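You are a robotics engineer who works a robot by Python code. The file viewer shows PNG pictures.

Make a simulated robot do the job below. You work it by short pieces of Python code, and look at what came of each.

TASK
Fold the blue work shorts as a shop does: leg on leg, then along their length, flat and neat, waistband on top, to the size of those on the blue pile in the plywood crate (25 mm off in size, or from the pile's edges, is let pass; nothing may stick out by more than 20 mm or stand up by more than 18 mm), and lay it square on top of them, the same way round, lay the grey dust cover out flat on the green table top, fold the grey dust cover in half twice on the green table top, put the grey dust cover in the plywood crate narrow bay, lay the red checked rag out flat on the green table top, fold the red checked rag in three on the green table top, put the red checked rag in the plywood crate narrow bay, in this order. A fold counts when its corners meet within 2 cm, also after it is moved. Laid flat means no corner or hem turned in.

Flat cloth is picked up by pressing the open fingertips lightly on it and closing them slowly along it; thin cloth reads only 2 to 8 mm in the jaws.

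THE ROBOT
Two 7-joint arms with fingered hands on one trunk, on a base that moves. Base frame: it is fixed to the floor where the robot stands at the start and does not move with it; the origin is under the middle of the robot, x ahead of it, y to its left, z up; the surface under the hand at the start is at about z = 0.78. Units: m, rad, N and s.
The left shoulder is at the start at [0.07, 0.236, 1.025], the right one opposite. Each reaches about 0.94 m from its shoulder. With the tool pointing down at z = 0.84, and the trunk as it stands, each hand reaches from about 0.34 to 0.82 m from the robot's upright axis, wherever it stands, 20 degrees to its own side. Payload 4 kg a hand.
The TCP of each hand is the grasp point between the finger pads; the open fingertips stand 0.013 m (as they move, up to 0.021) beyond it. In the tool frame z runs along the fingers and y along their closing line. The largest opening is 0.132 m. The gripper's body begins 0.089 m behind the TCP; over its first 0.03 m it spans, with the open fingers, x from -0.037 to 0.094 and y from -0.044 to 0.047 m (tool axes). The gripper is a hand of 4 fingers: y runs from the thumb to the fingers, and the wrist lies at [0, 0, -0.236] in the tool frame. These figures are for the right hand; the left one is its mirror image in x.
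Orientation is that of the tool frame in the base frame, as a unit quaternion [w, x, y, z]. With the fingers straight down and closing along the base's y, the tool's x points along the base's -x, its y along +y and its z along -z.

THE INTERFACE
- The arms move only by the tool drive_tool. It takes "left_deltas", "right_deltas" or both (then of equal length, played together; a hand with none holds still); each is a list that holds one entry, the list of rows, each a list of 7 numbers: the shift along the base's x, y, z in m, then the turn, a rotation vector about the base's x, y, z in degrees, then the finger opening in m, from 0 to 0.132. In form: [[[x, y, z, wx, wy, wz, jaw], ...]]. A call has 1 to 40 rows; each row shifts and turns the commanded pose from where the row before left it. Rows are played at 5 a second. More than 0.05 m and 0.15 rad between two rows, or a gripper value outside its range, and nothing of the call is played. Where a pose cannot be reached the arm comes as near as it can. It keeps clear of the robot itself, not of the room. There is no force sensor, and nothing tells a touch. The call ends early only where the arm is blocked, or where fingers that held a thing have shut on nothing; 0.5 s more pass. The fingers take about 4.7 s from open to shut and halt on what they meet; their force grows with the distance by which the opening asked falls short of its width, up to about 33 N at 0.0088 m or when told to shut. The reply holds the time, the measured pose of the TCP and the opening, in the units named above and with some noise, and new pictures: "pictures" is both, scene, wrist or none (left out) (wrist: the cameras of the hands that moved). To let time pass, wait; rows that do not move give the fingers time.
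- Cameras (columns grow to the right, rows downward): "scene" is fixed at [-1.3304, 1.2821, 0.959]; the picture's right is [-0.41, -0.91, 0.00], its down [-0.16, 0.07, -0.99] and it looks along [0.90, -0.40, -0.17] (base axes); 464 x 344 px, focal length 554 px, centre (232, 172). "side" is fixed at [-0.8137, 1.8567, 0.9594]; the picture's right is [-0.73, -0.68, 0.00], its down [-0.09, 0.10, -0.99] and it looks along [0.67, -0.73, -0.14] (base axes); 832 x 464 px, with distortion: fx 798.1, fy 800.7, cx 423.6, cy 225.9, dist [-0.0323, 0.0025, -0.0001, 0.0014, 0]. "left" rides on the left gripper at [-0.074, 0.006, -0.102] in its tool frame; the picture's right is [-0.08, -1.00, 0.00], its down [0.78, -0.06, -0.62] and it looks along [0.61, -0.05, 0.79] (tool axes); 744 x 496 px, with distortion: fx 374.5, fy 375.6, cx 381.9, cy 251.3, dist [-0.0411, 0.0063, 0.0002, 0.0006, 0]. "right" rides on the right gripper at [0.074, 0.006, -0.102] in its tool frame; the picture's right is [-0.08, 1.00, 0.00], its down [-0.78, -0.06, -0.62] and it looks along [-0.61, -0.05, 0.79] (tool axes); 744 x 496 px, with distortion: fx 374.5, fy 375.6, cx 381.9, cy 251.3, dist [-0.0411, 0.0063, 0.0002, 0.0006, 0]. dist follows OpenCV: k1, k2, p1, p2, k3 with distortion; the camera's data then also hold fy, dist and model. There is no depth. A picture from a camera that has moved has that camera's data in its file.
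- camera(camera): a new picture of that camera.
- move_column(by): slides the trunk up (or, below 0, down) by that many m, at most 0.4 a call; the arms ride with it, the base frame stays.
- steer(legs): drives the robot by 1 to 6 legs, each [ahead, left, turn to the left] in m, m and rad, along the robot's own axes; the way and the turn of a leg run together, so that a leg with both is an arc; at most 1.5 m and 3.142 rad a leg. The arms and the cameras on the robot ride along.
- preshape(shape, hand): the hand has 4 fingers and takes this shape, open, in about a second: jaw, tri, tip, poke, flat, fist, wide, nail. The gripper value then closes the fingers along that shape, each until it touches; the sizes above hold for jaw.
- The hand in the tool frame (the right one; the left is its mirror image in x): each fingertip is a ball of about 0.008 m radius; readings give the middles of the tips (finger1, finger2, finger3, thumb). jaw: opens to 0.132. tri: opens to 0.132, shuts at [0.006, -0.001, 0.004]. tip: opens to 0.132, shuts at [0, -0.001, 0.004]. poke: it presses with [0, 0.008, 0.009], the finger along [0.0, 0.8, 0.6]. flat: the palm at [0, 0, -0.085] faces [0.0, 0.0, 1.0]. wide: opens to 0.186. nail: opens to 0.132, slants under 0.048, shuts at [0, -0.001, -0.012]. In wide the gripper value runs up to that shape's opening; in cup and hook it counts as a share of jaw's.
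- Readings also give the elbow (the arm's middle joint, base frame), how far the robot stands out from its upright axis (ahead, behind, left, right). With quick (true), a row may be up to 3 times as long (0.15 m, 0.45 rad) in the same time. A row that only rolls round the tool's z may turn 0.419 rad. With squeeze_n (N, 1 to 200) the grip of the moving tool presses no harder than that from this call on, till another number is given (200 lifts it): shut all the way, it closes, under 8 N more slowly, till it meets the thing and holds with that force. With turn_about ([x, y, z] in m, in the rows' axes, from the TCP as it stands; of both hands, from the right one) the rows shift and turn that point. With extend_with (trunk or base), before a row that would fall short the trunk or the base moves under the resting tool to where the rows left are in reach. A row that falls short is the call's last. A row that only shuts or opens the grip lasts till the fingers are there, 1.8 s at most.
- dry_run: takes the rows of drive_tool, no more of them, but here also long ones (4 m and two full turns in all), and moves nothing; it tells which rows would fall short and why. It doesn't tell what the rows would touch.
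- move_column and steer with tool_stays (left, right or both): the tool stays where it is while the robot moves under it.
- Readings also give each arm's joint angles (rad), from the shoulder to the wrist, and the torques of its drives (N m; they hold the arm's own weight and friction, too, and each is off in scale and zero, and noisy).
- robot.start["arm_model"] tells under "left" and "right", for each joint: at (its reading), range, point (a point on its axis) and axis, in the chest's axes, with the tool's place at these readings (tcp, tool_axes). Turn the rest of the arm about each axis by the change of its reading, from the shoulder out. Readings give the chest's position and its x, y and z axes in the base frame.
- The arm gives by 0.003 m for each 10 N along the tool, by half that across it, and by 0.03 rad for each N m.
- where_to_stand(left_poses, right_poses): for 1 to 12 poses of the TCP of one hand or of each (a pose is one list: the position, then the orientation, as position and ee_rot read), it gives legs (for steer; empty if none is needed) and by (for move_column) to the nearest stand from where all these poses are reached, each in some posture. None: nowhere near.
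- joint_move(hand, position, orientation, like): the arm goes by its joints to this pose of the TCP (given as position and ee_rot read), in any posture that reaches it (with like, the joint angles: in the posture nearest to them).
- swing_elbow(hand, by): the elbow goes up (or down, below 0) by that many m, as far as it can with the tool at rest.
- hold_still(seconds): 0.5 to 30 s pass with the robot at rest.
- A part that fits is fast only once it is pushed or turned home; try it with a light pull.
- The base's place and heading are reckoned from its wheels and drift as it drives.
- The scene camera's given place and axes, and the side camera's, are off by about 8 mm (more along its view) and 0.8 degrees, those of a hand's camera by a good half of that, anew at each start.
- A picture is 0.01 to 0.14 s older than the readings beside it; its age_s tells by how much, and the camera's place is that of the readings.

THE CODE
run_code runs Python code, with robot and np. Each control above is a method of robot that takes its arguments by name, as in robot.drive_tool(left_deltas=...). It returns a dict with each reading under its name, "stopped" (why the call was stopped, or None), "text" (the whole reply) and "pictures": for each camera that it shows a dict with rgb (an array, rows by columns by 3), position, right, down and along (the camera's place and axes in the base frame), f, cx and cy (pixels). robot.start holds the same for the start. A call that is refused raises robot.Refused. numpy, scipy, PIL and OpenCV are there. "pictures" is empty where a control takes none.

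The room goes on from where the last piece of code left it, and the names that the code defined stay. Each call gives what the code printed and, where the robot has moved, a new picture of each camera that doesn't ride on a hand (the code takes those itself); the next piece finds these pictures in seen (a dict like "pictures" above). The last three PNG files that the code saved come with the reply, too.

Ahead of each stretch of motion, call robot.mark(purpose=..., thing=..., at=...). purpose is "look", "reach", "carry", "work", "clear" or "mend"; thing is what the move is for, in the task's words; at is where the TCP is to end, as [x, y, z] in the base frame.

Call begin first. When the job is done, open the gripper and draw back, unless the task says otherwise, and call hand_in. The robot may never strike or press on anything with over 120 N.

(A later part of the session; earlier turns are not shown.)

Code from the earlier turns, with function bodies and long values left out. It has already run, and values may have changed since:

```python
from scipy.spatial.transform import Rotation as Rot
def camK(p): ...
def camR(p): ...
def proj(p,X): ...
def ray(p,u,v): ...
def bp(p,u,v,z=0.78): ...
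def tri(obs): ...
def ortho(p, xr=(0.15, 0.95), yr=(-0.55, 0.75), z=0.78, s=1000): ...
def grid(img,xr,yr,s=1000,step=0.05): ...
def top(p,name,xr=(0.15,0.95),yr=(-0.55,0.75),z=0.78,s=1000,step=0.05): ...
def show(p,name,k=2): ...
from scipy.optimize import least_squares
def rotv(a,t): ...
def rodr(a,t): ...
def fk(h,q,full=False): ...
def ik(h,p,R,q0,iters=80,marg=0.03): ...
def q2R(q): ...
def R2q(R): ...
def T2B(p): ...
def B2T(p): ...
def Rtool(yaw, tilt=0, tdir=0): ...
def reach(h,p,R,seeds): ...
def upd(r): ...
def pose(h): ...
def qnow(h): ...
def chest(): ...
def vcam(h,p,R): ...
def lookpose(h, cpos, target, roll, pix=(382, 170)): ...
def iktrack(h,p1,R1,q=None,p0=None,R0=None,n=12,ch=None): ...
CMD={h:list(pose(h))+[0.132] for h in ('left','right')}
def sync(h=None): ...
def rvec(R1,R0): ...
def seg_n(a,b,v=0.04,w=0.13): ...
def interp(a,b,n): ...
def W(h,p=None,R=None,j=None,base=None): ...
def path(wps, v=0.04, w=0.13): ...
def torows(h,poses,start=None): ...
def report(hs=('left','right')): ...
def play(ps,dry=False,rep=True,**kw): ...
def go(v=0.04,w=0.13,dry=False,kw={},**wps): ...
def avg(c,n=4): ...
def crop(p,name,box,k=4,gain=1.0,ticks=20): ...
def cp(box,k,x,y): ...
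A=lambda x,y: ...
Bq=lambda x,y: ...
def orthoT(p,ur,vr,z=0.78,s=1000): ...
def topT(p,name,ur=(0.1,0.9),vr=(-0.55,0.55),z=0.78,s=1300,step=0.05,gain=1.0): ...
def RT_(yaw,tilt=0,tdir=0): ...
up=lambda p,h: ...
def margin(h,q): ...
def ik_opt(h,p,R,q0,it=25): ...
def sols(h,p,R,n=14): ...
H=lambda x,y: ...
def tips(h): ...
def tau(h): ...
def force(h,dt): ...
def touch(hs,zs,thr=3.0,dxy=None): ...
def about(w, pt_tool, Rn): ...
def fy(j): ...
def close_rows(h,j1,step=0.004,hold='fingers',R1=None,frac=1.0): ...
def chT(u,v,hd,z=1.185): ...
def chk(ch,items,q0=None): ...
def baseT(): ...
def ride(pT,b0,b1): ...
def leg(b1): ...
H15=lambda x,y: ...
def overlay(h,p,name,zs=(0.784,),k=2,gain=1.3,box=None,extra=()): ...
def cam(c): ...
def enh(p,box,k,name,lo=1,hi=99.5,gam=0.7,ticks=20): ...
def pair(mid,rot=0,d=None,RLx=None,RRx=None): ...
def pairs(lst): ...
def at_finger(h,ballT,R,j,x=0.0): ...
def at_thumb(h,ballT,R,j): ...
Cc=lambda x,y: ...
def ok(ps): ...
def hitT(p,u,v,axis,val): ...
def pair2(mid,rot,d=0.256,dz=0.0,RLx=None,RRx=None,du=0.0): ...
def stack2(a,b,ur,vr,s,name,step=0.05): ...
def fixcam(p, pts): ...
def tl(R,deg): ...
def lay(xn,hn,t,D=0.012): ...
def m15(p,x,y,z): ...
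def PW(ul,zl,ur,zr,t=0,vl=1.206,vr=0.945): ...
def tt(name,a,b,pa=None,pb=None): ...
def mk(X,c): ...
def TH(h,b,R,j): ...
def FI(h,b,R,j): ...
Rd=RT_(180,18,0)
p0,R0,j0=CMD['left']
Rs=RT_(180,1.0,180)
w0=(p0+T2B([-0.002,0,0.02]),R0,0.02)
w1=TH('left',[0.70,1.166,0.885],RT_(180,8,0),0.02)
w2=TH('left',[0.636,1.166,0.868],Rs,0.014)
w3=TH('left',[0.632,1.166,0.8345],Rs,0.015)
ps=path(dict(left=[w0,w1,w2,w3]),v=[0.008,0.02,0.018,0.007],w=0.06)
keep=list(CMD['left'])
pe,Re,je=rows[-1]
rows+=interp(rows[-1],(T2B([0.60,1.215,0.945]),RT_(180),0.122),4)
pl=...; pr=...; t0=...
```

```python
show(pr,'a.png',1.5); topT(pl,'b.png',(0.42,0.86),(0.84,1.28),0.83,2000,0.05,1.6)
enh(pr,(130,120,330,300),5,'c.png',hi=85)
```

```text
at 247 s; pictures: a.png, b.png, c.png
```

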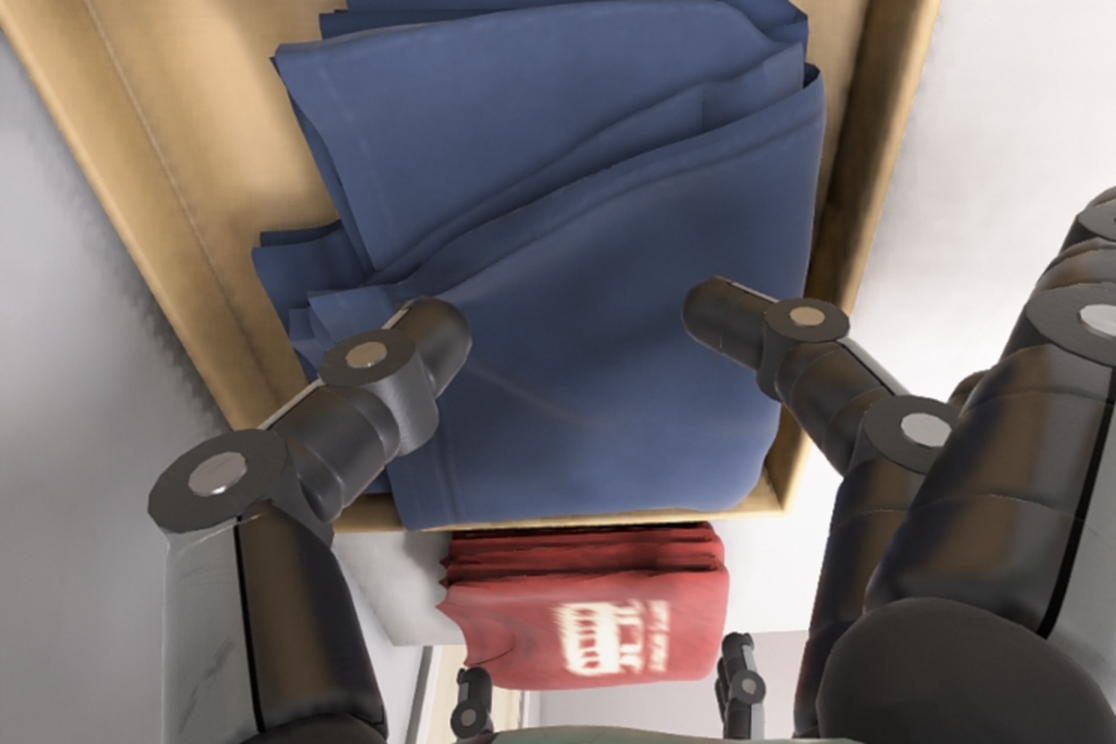

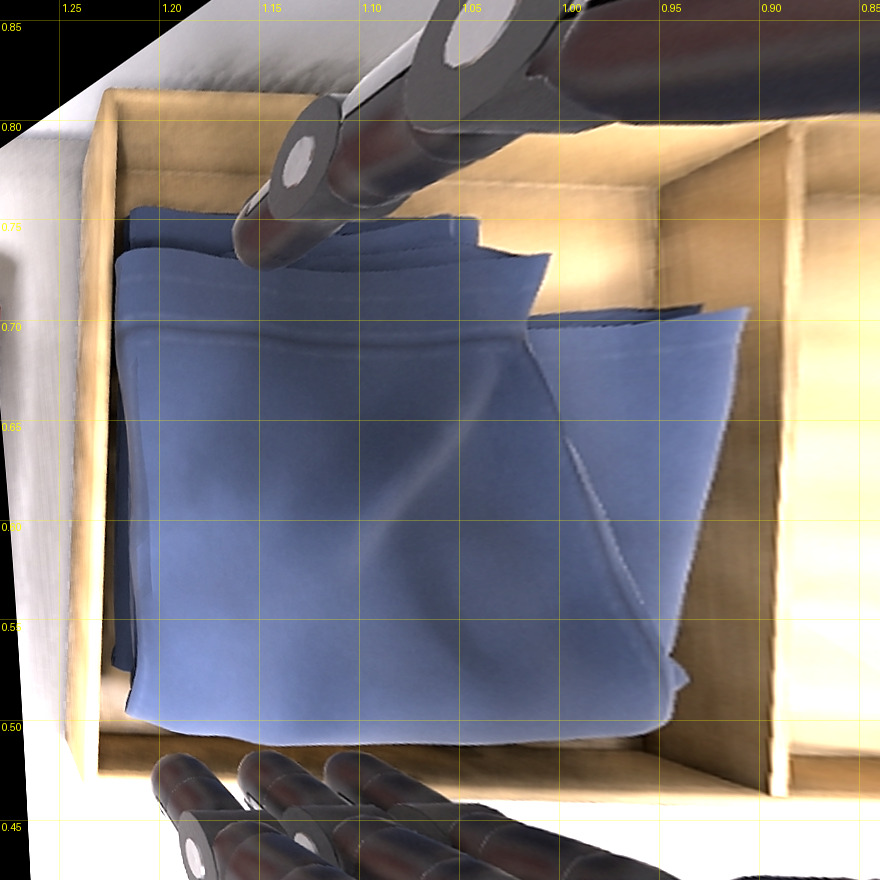

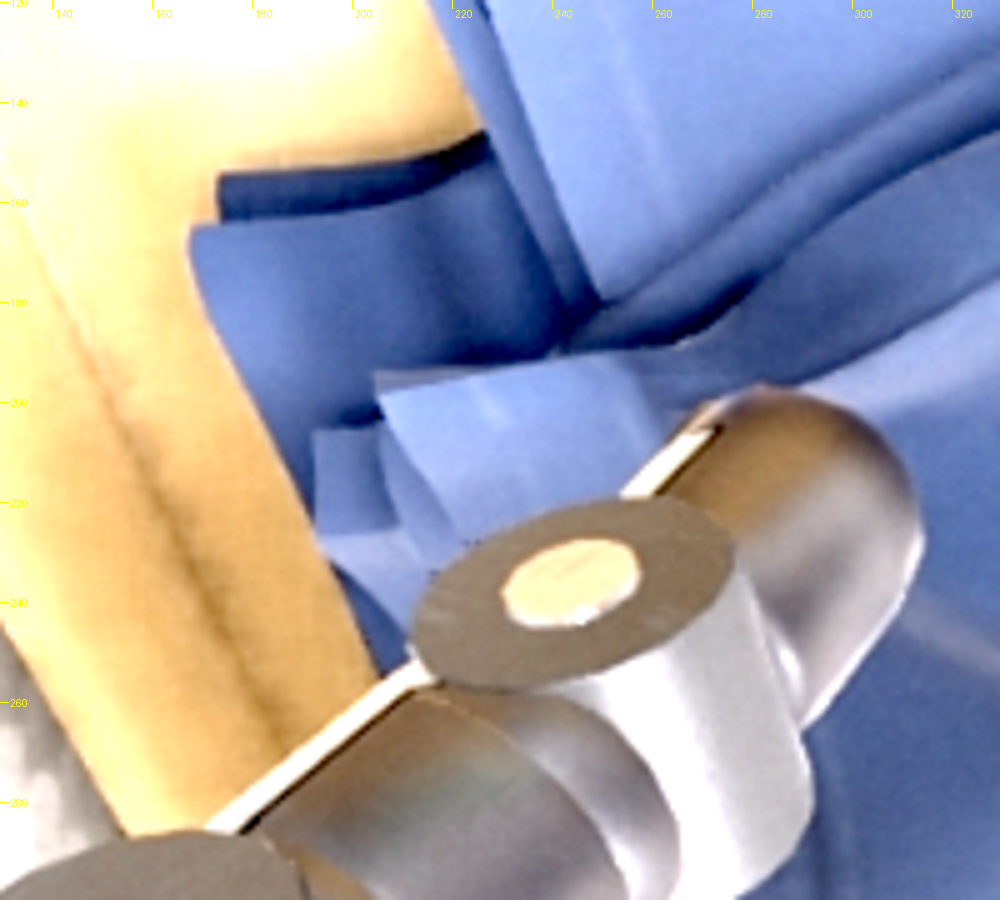

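```python
robot.mark(purpose="mend",thing="blue work shorts",at=list(T2B([0.767,1.168,0.837])))
upd(robot.preshape(shape='jaw',hand='right')); CMD['right'][2]=0.132
Rd=RT_(180,18,0)
L_=[FI('left',[0.68,1.19,0.89],Rd,0.04),FI('left',[0.717,1.181,0.858],Rd,0.012),FI('left',[0.718,1.181,0.835],Rd,0.013)]
R_=[FI('right',[0.68,1.045,0.895],Rd,0.04),FI('right',[0.715,1.056,0.86],Rd,0.012),FI('right',[0.716,1.056,0.837],Rd,0.013)]
ps=path(dict(left=L_,right=R_),v=[0.008,0.009,0.006],w=0.06)
print(len(ps['left']))
if ok(ps):
    play(ps)
    t0={h:tau(h) for h in ('left','right')}
    z0=CMD['left'][0][2]
    touch(['left','right'],[z0-0.004,z0-0.007,z0-0.009],thr=4.0)
    for h in t0: print(np.round([B2T(t) for t in tips(h)],3))
    pr2=avg('right',2); show(pr2,'a.png',1.5); pl2=avg('left',2); show(pl2,'b.png',1.5)
```

```text
28
every row is in reach
left fingertips at the last pose, as now bent (base frame): [[0.419, 1.312, 0.818], [0.424, 1.29, 0.818], [0.428, 1.267, 0.818], [0.553, 1.316, 0.864]]
right fingertips at the last pose, as now bent (base frame): [[0.442, 1.141, 0.82], [0.442, 1.164, 0.819], [0.434, 1.186, 0.819], [0.576, 1.191, 0.865]]
left pos [0.4859 1.3025 0.8446] T [0.7317 1.182  0.8446] err [1.7 1.4 0.5] roterr [0.1 0.  0.2] jaw 0.014 q [ 1.53  0.27 -2.1   1.22 -0.89 -0.13 -0.55] elbowT [0.47 1.37 1.28]
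right pos [0.5066 1.1772 0.8468] T [0.7274 1.0551 0.8468] err [-0.1 -0.9  0.7] roterr [-0.   0.2  0.2] jaw 0.0122 q [ 1.55 -0.05 -2.2   1.02 -0.87  0.01 -0.42] elbowT [0.46 0.87 1.28]
t 254.7 base [-0.1609, 1.0597, 0.172] chest [-0.1572, 1.0646, 1.3107]
left cmd 0.840081520502725 z 0.8414 F [-1.4  1.4  2.6] tipz [0.0047 0.0049 0.0047 0.0031] jaw 0.0142
right cmd 0.840081520502725 z 0.842 F [-1.3 -1.5  4.4] tipz [0.0056 0.0051 0.0049 0.0046] jaw 0.0122
left cmd 0.837081520502725 z 0.8401 F [-1.9  1.1  5.9] tipz [0.0047 0.0049 0.0047 0.0031] jaw 0.0133
[[0.72  1.205 0.831]
 [0.721 1.182 0.831]
 [0.72  1.159 0.831]
 [0.748 1.182 0.842]]
[[0.716 1.032 0.833]
 [0.715 1.055 0.833]
 [0.715 1.078 0.833]
 [0.744 1.056 0.843]]
at 256 s; pictures: scene, side, a.png, b.png
```

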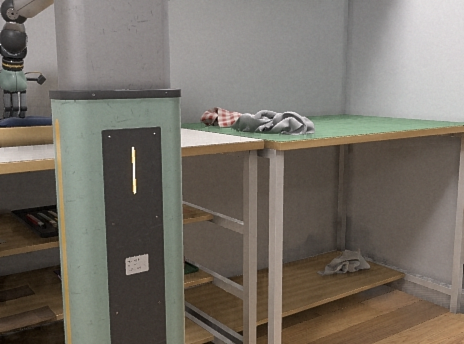

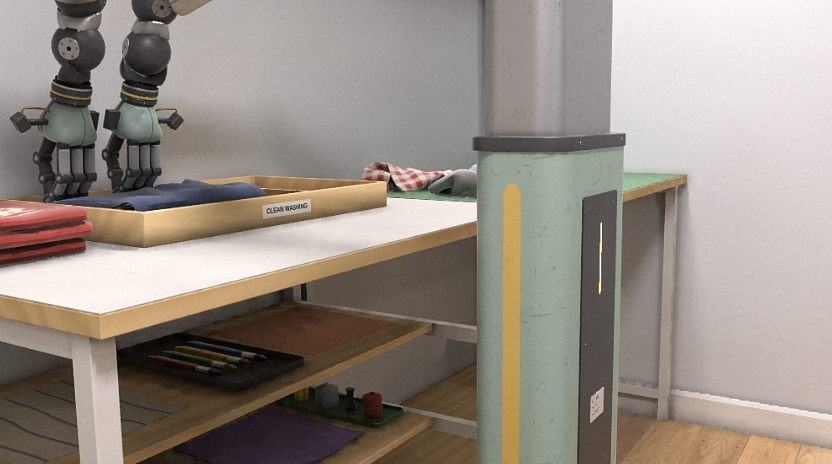

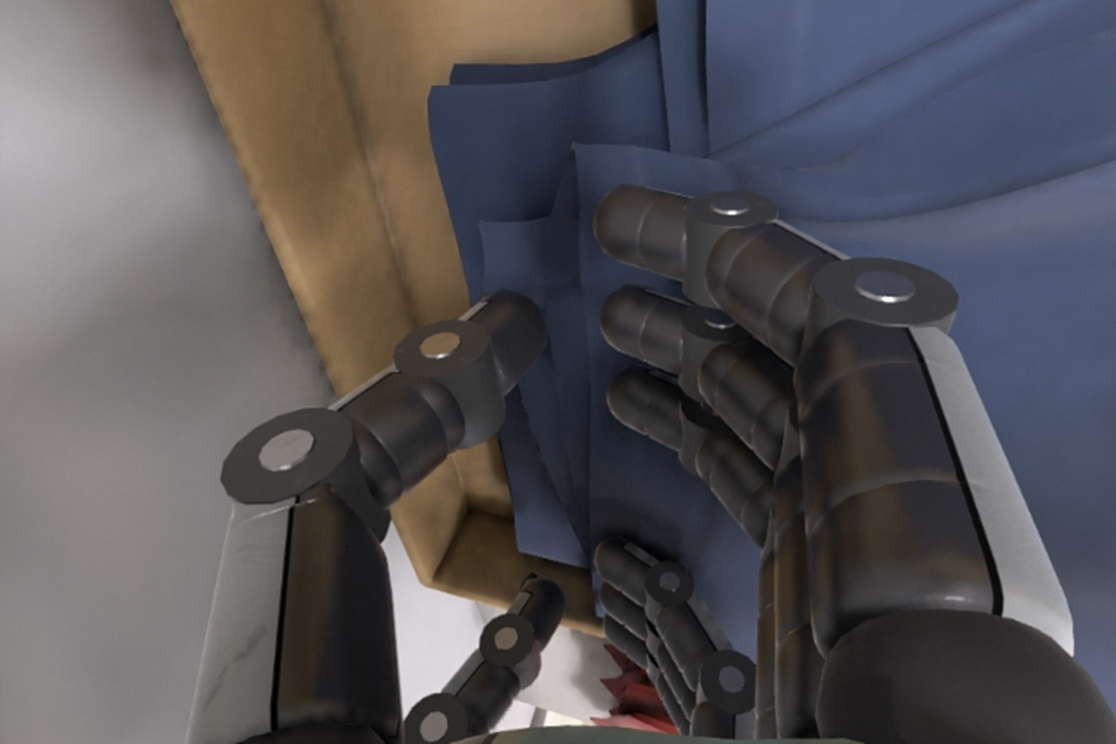

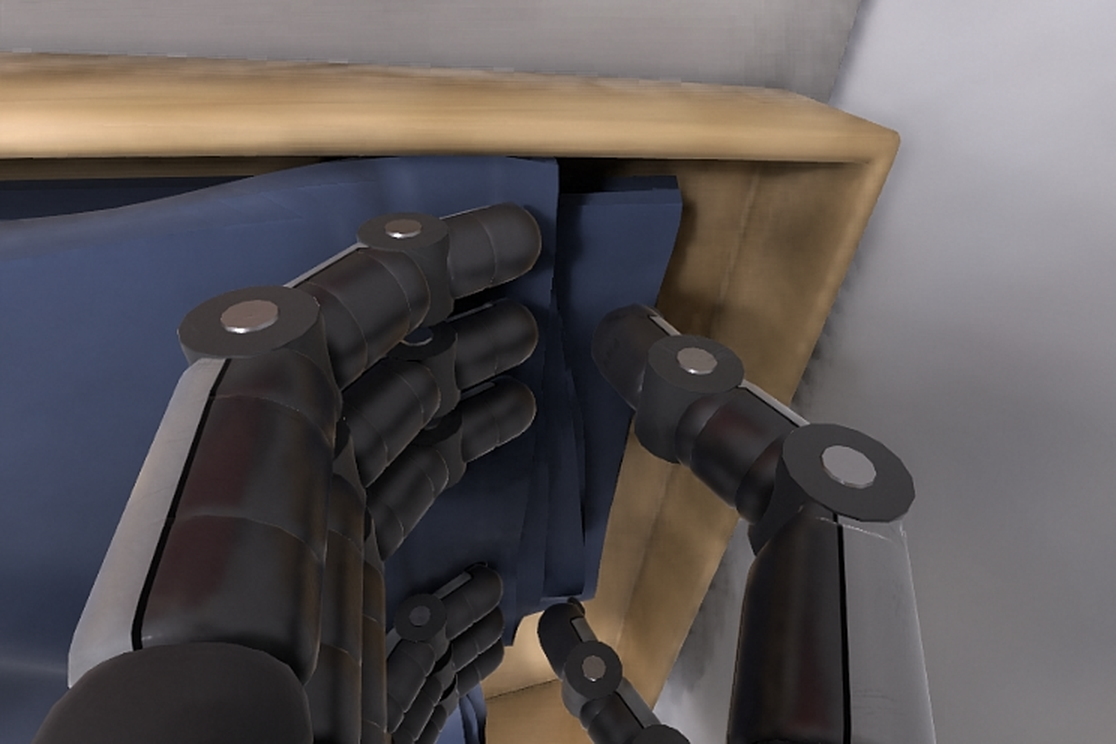

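```python
pL,RL_,_=CMD['left']; pR,RR_,_=CMD['right']
ps=path(dict(left=[(pL+T2B([0.022,-0.009,-0.001]),RL_,0.016)],right=[(pR+T2B([0.022,-0.005,-0.003]),RR_,0.016)]),v=0.005)
if ok(ps):
    play(ps)
    for h in t0: print(np.round(force(h,tau(h)-t0[h]),1),np.round([B2T(t) for t in tips(h)],3))
    pr2=avg('right',2); show(pr2,'a.png',1.5); pl2=avg('left',2); show(pl2,'b.png',1.5); ps_=avg('side',3); enh(ps_,(20,140,280,230),6,'c.png',hi=70)
```

```text
every row is in reach
left fingertips at the last pose, as now bent (base frame): [[0.494, 1.318, 0.828], [0.498, 1.295, 0.827], [0.503, 1.273, 0.827], [0.526, 1.301, 0.839]]
right fingertips at the last pose, as now bent (base frame): [[0.522, 1.152, 0.828], [0.517, 1.174, 0.828], [0.513, 1.197, 0.828], [0.545, 1.18, 0.839]]
left pos [0.5086 1.2984 0.8389] T [0.7532 1.1736 0.8389] err [1.1 1.8 2.8] roterr [0.2 0.2 0.1] jaw 0.0151 q [ 1.5   0.2  -2.1   1.05 -0.88 -0.06 -0.6 ] elbowT [0.47 1.34 1.27]
right pos [0.5267 1.1771 0.8412] T [0.7471 1.0511 0.8412] err [-2.6 -0.4  4.1] roterr [0.1 0.5 0.3] jaw 0.0158 q [ 1.51 -0.1  -2.23  0.85 -0.85  0.09 -0.49] elbowT [0.46 0.89 1.27]
t 257.4 base [-0.1609, 1.0597, 0.172] chest [-0.1598, 1.0644, 1.3108]
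[-2.9  1.2  5. ] [[0.74  1.197 0.828]
 [0.74  1.173 0.828]
 [0.74  1.151 0.828]
 [0.771 1.173 0.841]]
[-5.6  0.1  8.3] [[0.733 1.028 0.831]
 [0.733 1.05  0.831]
 [0.732 1.074 0.832]
 [0.764 1.051 0.842]]
at 258 s; pictures: scene, side, a.png, b.png, c.png
```

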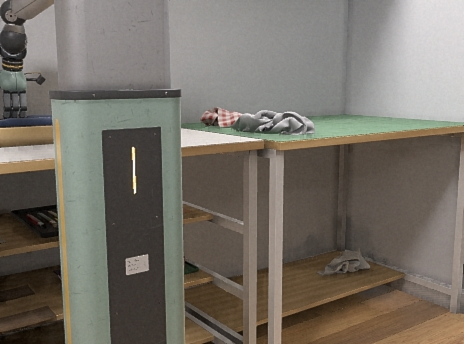

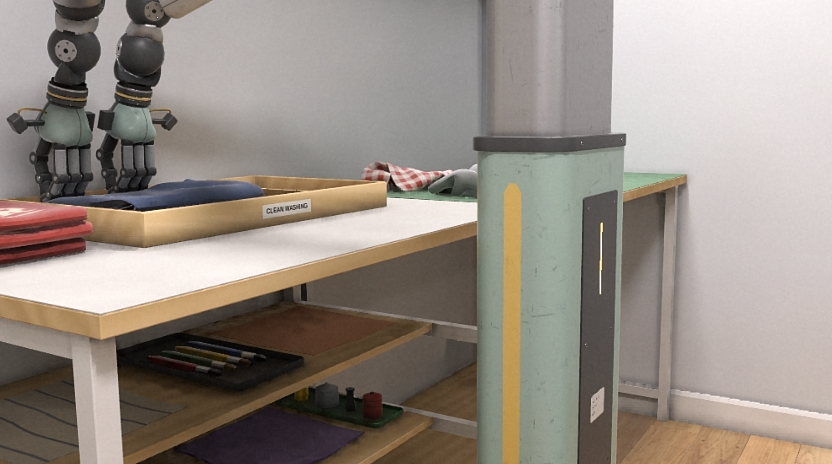

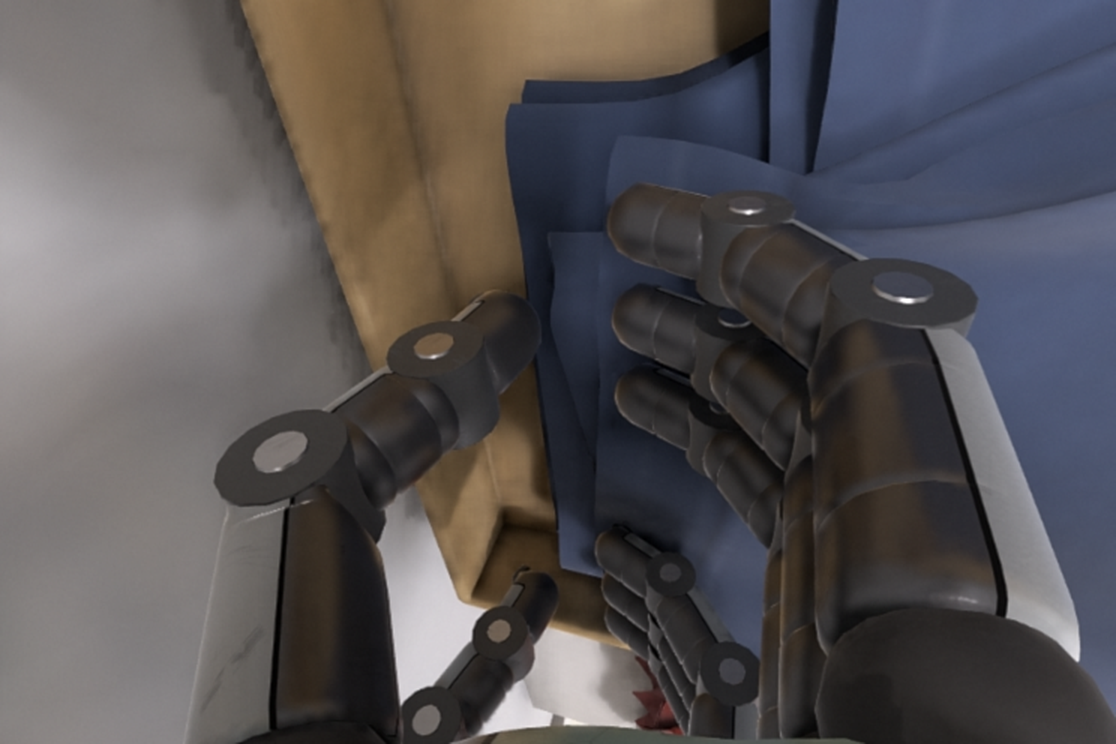

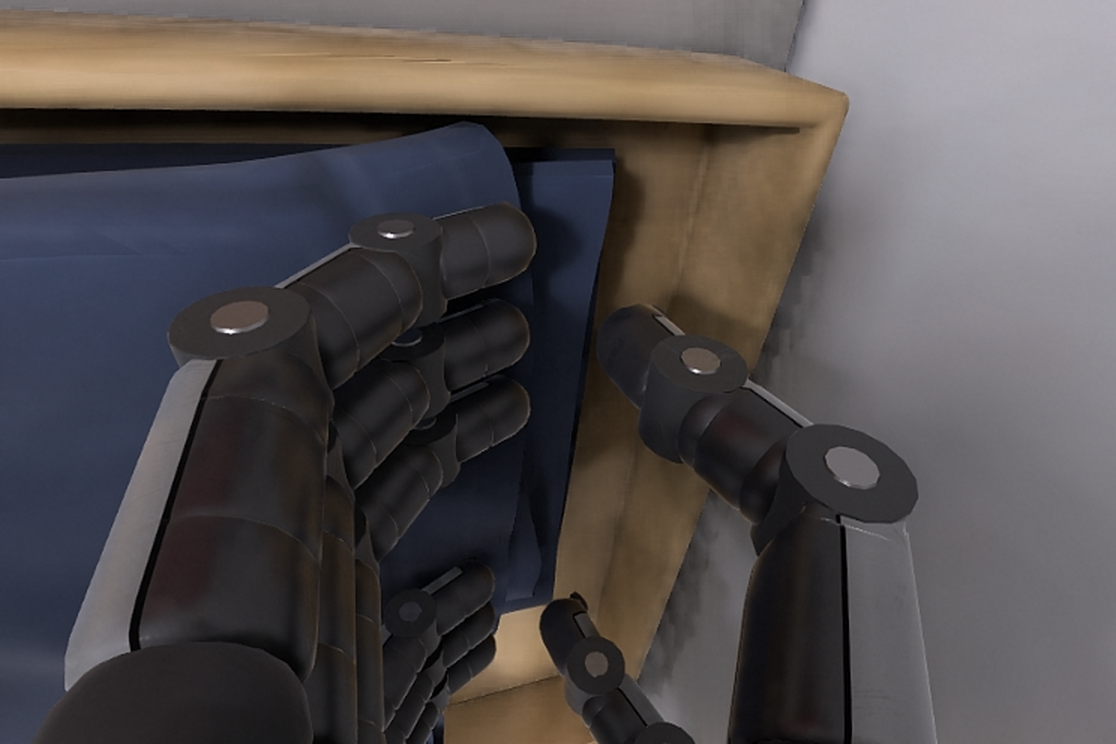

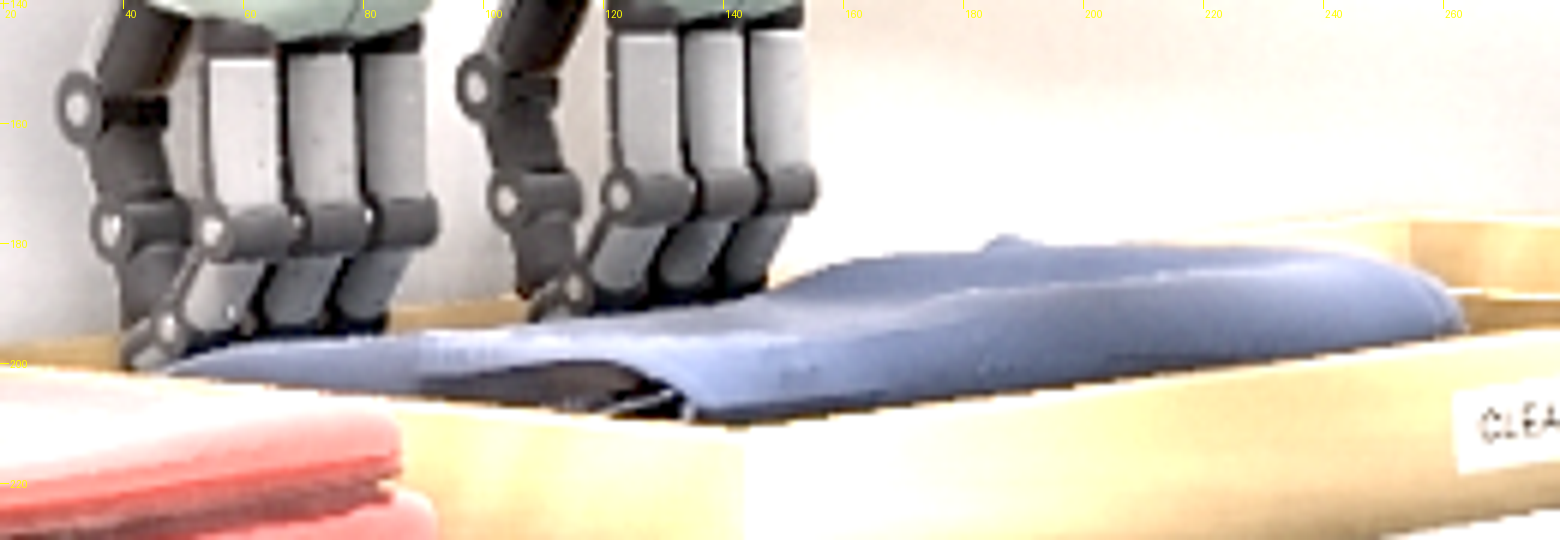

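```python
pL,RL_,_=CMD['left']; pR,RR_,_=CMD['right']
ps=path(dict(left=[(pL+T2B([0.012,-0.004,0.0]),RL_,0.018),(pL+T2B([0.012,-0.004,0.02]),RL_,0.022),(T2B([0.64,1.21,0.95]),RT_(180),0.06)],
             right=[(pR+T2B([0.012,-0.002,0.0]),RR_,0.018),(pR+T2B([0.012,-0.002,0.02]),RR_,0.022),(T2B([0.715,0.975,0.90]),RT_(180,8,0),0.06)]),v=[0.004,0.008,0.025],w=0.06)
if ok(ps):
    play(ps)
    pr=avg('right',4); show(pr,'a.png',1.5); pl=avg('left',3); topT(pl,'b.png',(0.42,0.86),(0.84,1.28),0.83,2000,0.05,1.6); ps_=avg('side',3); enh(ps_,(20,140,280,230),6,'c.png',hi=70)
```

```text
every row is in reach
left fingertips at the last pose, as now bent (base frame): [[0.374, 1.332, 0.946], [0.377, 1.31, 0.945], [0.383, 1.287, 0.945], [0.41, 1.316, 0.948]]
right fingertips at the last pose, as now bent (base frame): [[0.499, 1.07, 0.893], [0.495, 1.092, 0.893], [0.49, 1.115, 0.893], [0.527, 1.099, 0.899]]
left pos [0.3924 1.3124 0.9514] T [0.642  1.2101 0.9514] err [1.9 0.5 1.4] roterr [ 0.2 -0.1 -0.1] jaw 0.0592 q [ 1.74  0.41 -2.    1.46 -1.23  0.19 -0.5 ] elbowT [0.46 1.41 1.35]
right pos [0.5093 1.0947 0.9006] T [0.7139 0.9737 0.9006] err [-0.8 -1.5  0.6] roterr [ 0.1 -0.1  0.1] jaw 0.059 q [ 1.67  0.13 -2.16  1.12 -1.    0.21 -0.53] elbowT [0.46 0.81 1.33]
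t 261.9 base [-0.1609, 1.0597, 0.172] chest [-0.1573, 1.0643, 1.3095]
at 262 s; pictures: scene, side, a.png, b.png, c.png
```

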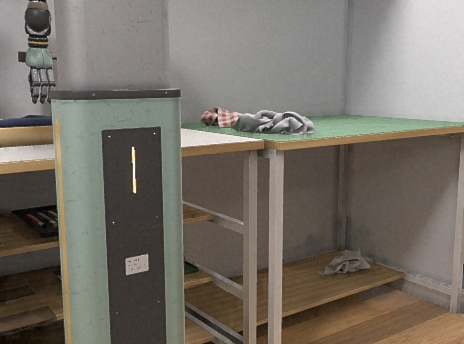

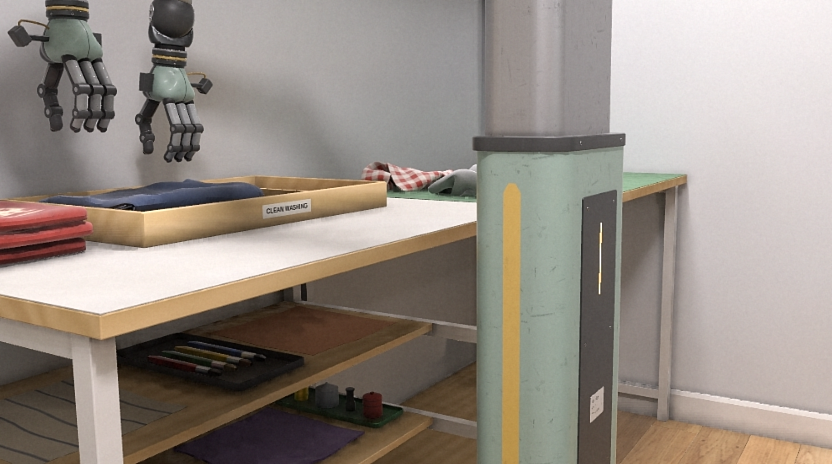

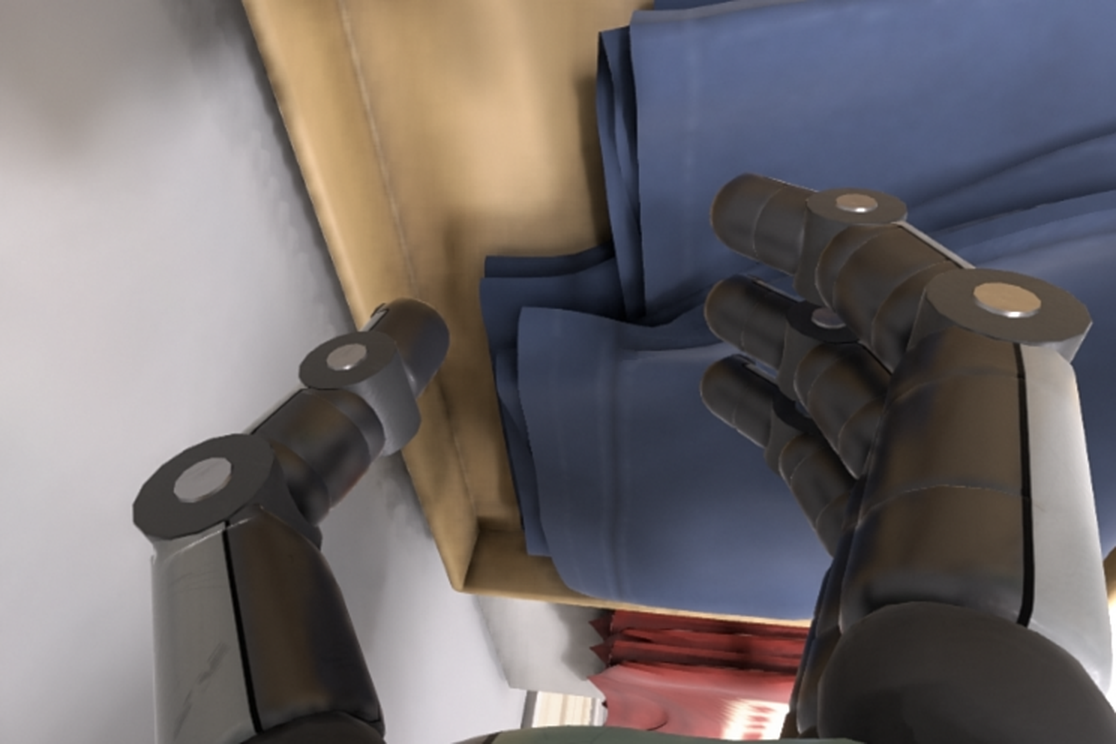

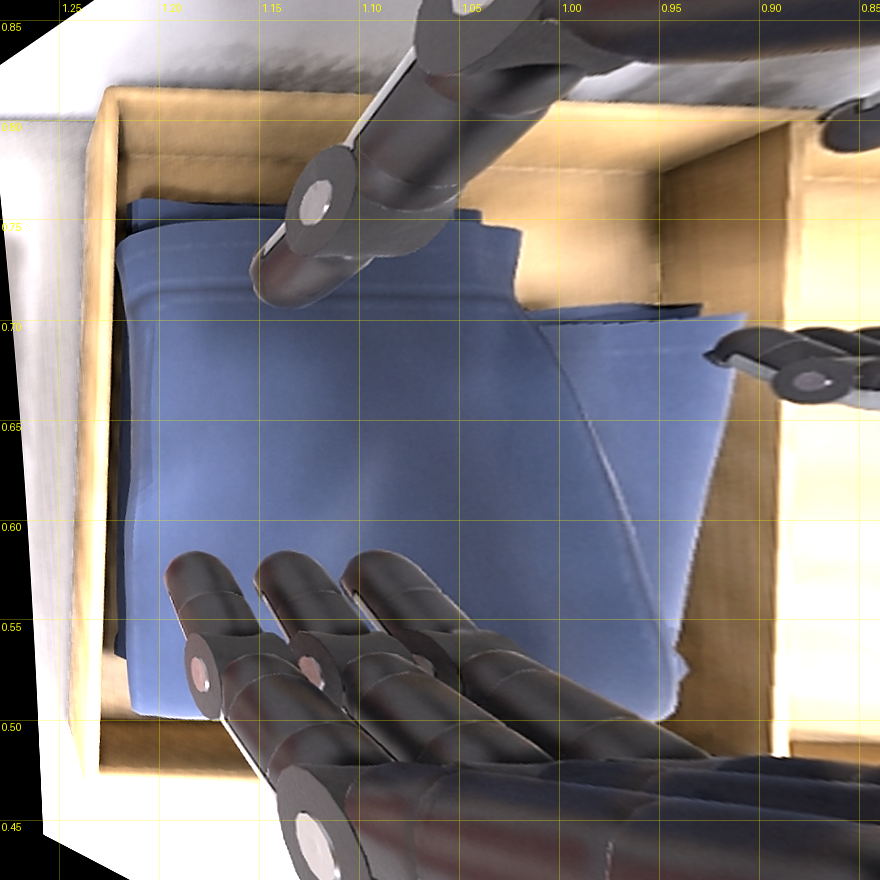

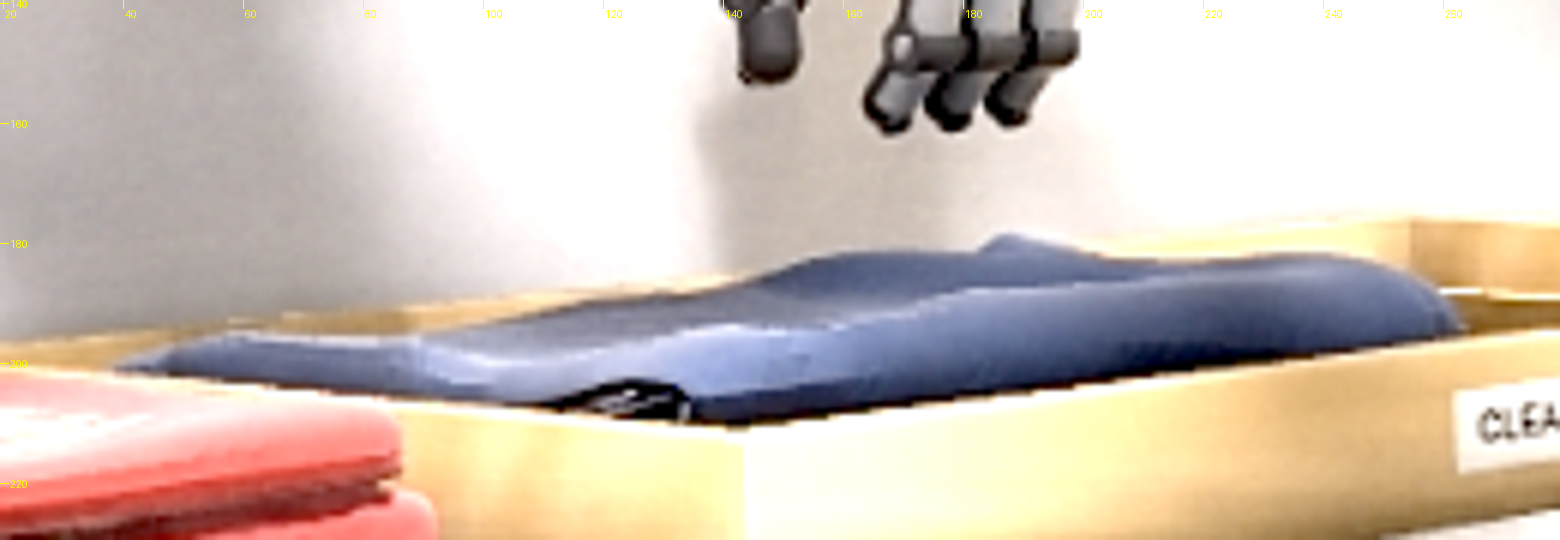

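```python
pr=avg('right',10); pl=avg('left',8)
enh(pr,(300,150,480,300),6,'a.png',hi=60,gam=0.8); show(pl,'b.png',1.5); enh(pl,(400,270,560,420),6,'c.png',hi=65,gam=0.8)
```

```text
at 262 s; pictures: a.png, b.png, c.png
```

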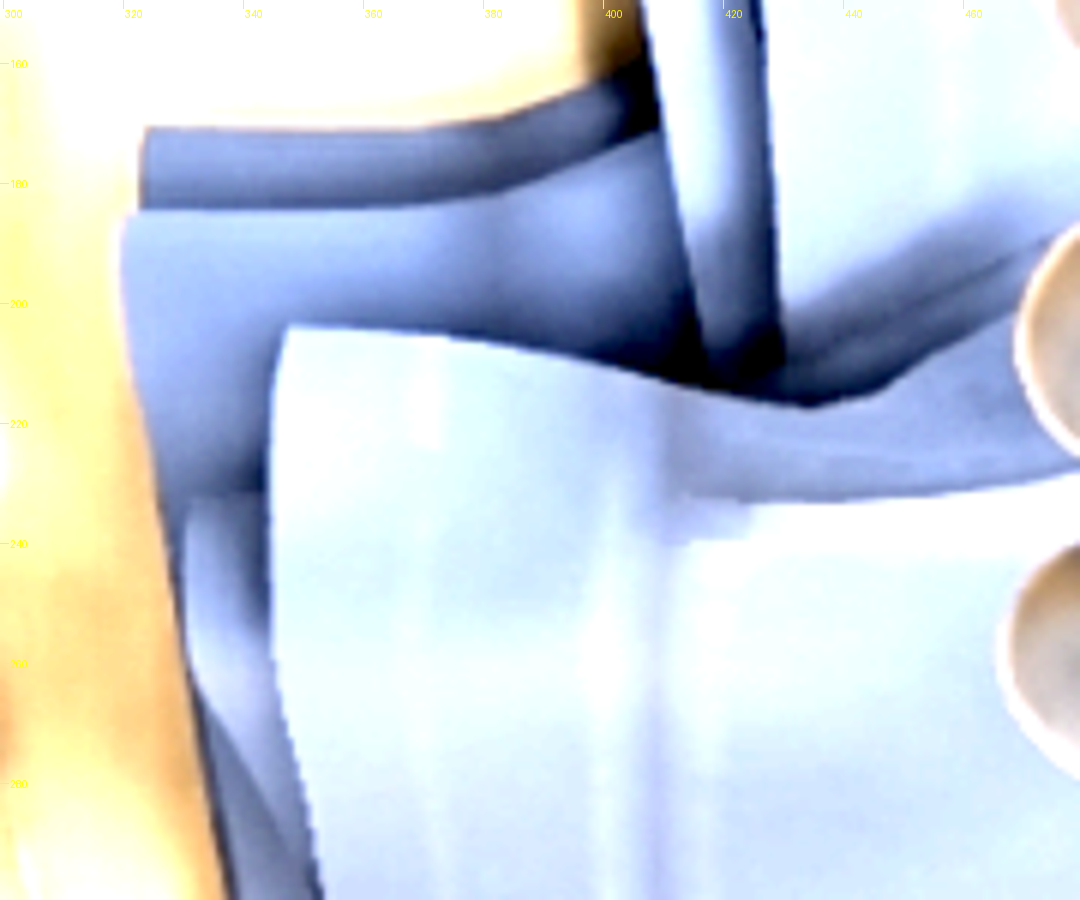

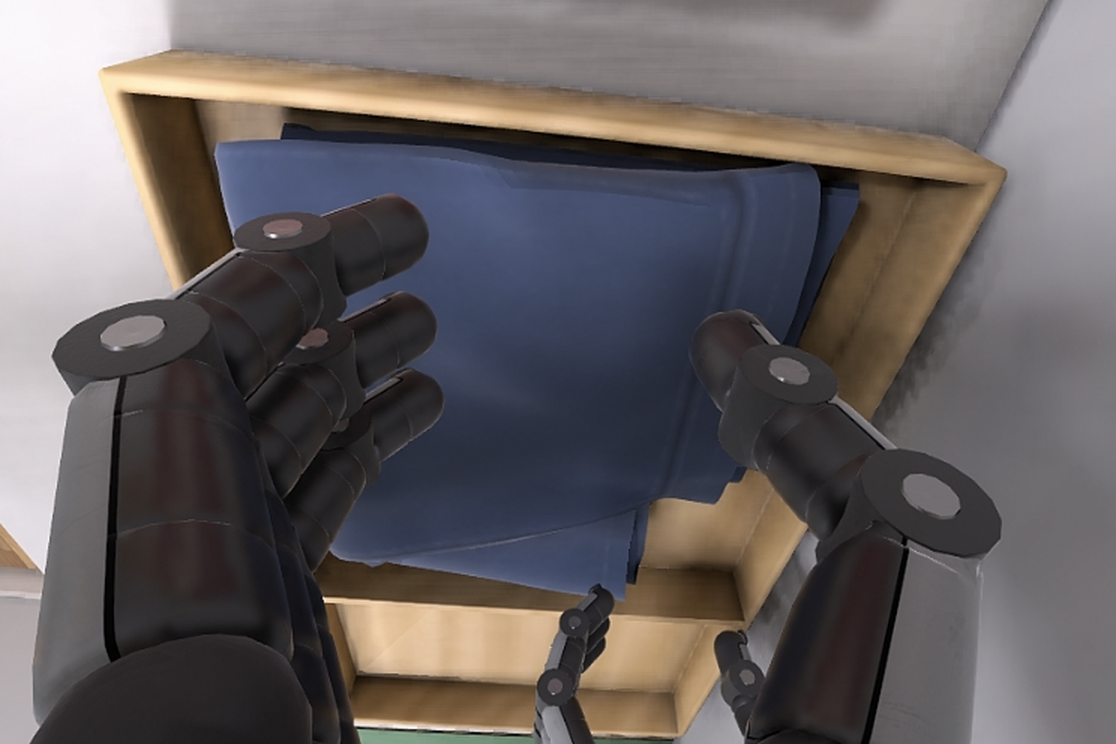

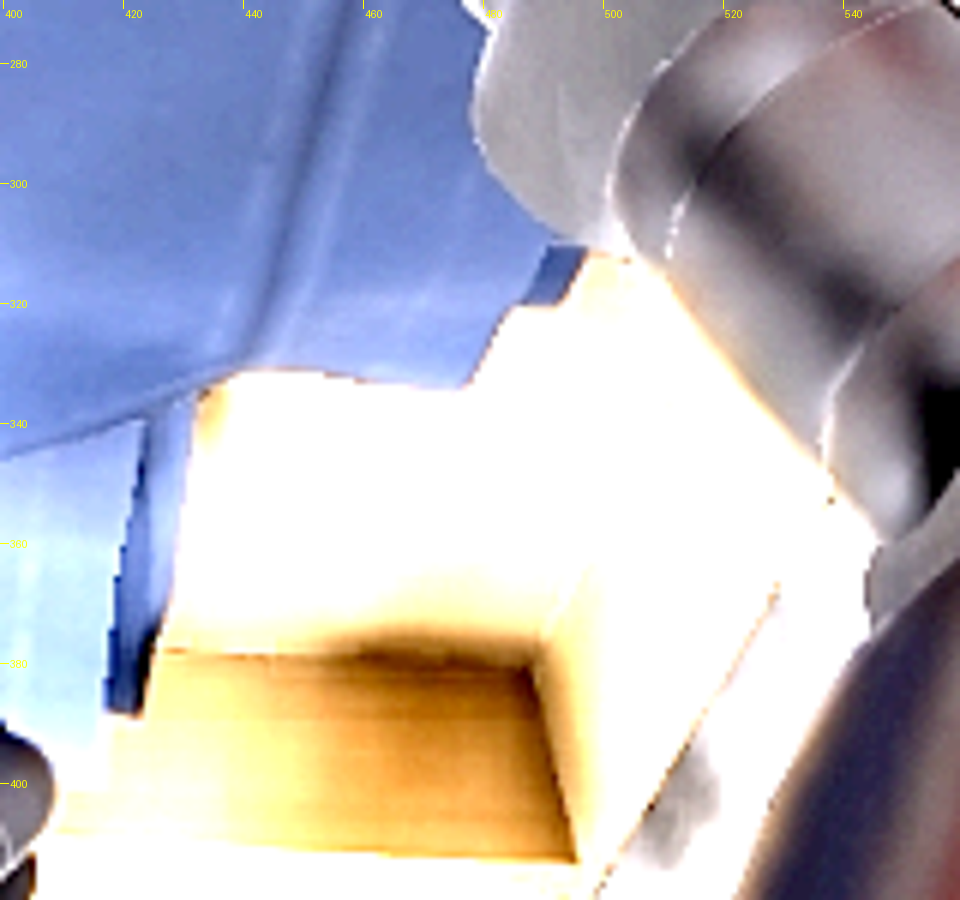

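```python
tt('top waist corner',(477.5,334),(347.5,204))
tt('lower corner or pile',(493,320.5),(331,231.5))
tt('pile corner',(493,320.5),(320.5,184.5))
tt('hem top',H15(625,600),H15(633,11))
tt('hem low',(423.5,389),H15(599,33))
for z in (0.812,0.82,0.828): print(z,np.round(B2T(bp(pr,331,231.5,z)),3),np.round(B2T(bp(pl,493,320.5,z)),3))
print('pile',np.round(B2T(bp(pr,320.5,184.5,0.803)),3),np.round(B2T(bp(pl,*H15(859,188),0.803)),3))
for z in (0.818,0.825): print('waist left',m15(pl,815,165,z),'fold left',m15(pl,216,143,z))
```

```text
top waist corner [0.748 1.013 0.823] [array([-0.4, -0.1]), array([-0.6,  0.1])]
lower corner or pile [0.76  1.032 0.823] [array([1.2, 0.4]), array([ 1.8, -0.5])]
pile corner [0.769 1.011 0.803] [array([0.2, 0.1]), array([ 0.3, -0.1])]
hem top [0.703 0.918 0.836] [array([0.4, 0. ]), array([ 1.2, -0.3])]
hem low [0.712 0.923 0.826] [array([1.5, 0.1]), array([ 3.8, -0.9])]
0.812 [0.765 1.041 0.812] [0.764 1.021 0.812]
0.82 [0.762 1.035 0.82 ] [0.76 1.03 0.82]
0.828 [0.759 1.029 0.828] [0.756 1.038 0.828]
pile [0.769 1.011 0.803] [0.773 1.206 0.803]
waist left [0.743 1.219 0.818] fold left [0.497 1.21  0.818]
waist left [0.74  1.221 0.825] fold left [0.502 1.212 0.825]
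at 262 s; pictures: none, as the robot has not moved
```

```python
ps_=avg('side',10)
crop(ps_,'a.png',(0,160,400,260),4,1.3)
obs=[([0.459,1.237,0.82],(143.5,211.3)),([0.46,0.65,0.82],(386,181.0)),([0.818,0.65,0.82],(253.5,175.3)),([0.459,1.237,0.78],(144,247))]
def adj(p,x):
    q=dict(p); Rr=Rot.from_rotvec(x[:3]).as_matrix()
    for k in ('right','down','along'): q[k]=Rr@np.array(p[k])
    q['position']=np.array(p['position'])+x[3:]
    return q
def res(x): return np.r_[np.concatenate([proj(adj(ps_,x),T2B(X))-np.array(uv) for X,uv in obs[:3]]),x[3:]/0.01,x[:3]/0.02]
s=least_squares(res,np.zeros(6)); print(s.x,np.round(res(s.x),1)); SX=s.x
pS=adj(ps_,SX); print(proj(pS,T2B(obs[3][0])))
def sideh(px,py,v=None,u=None):
    r=B2T(ray(pS,px,py)); c=B2T(pS['position']); t=(v-c[1])/r[1] if v is not None else (u-c[0])/r[0]; return np.round(c+t*r,3)
print('hem corner',sideh(187,178.3,v=0.918)); print('rib',sideh(162,181.3,v=1.0),sideh(162,181.3,v=1.02)); print('fold right',sideh(240,181.6,u=0.525),sideh(240,181.6,u=0.51))
print('fold mid',sideh(190,187.5,u=0.52),'fold left',sideh(140,193.5,u=0.525),'left edge',sideh(60,195,v=1.2), 'rib2',sideh(212,182.8,v=0.97),'top',sideh(125,189,v=1.03))
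```

```text
[ 0.0002 -0.0011  0.0071 -0.0016 -0.0239 -0.0099] [ 0.9  0.2 -0.6  0.4 -0.4 -0.6 -0.2 -2.4 -1.   0.  -0.1  0.4]
[145.8289 240.289 ]
hem corner [0.73  0.918 0.833]
rib [0.703 1.    0.835] [0.679 1.02  0.837]
fold right [0.525 0.986 0.841] [0.51  1.001 0.842]
fold mid [0.52  1.099 0.84 ] fold left [0.525 1.19  0.838] left edge [0.707 1.2   0.827] rib2 [0.609 0.97  0.834] top [0.768 1.03  0.82 ]
at 262 s; pictures: a.png
```

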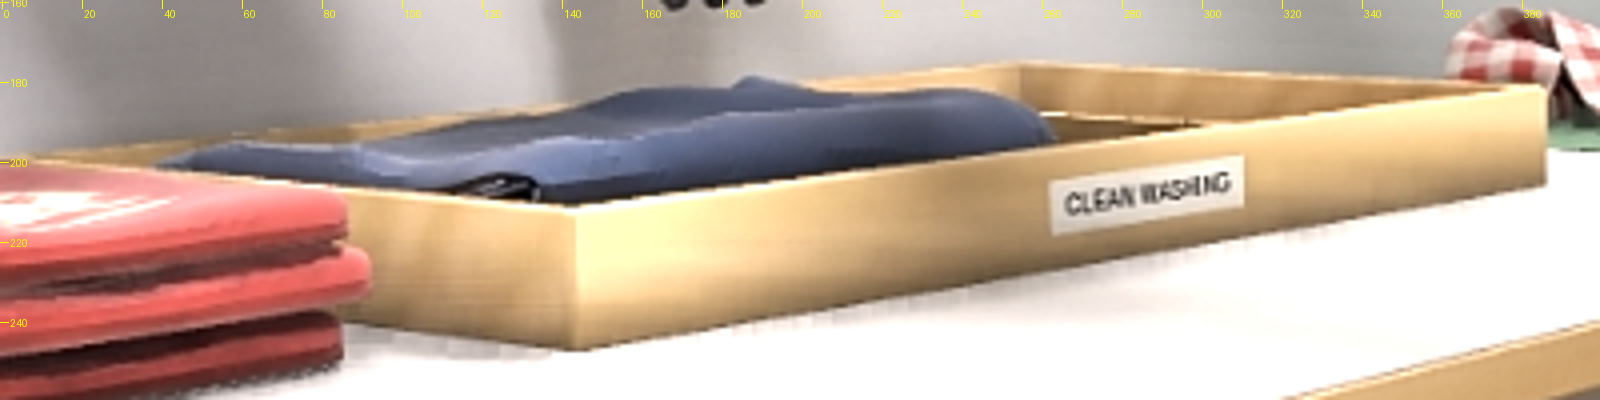

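```python
robot.mark(purpose="mend",thing="blue work shorts",at=list(T2B([0.757,1.04,0.84])))
Rq=rodr(T2B([1,0,0]),np.radians(25))@RT_(92)
w1=TH('right',[0.755,1.04,0.87],Rq,0.04); w2=TH('right',[0.757,1.058,0.84],Rq,0.04)
ps=path(dict(right=[w1,w2]),v=[0.02,0.01],w=0.14)
print(len(ps['right']))
if ok(ps):
    play(ps)
    print(np.round([B2T(t) for t in tips('right')],3))
    pr=avg('right',4); overlay('right',pr,'a.png',zs=(0.817,),k=3,gain=2.0,box=(180,100,520,330))
```

```text
16
every row is in reach
right fingertips at the last pose, as now bent (base frame): [[0.497, 1.24, 0.866], [0.52, 1.245, 0.867], [0.542, 1.25, 0.867], [0.536, 1.177, 0.836]]
right pos [0.5305 1.2103 0.8552] T [0.7574 1.0829 0.8552] err [ 1.5 -0.5 -0.6] roterr [ 0.1  0.1 -0.1] jaw 0.04 q [ 1.35 -0.2  -2.42  0.25 -0.55  0.96  1.04] elbowT [0.44 0.92 1.21]
t 265.6 base [-0.1609, 1.0597, 0.172] chest [-0.157, 1.0649, 1.3105]
[[0.734 1.11  0.861]
 [0.756 1.11  0.863]
 [0.779 1.112 0.863]
 [0.758 1.057 0.839]]
at 266 s; pictures: scene, side, a.png
```

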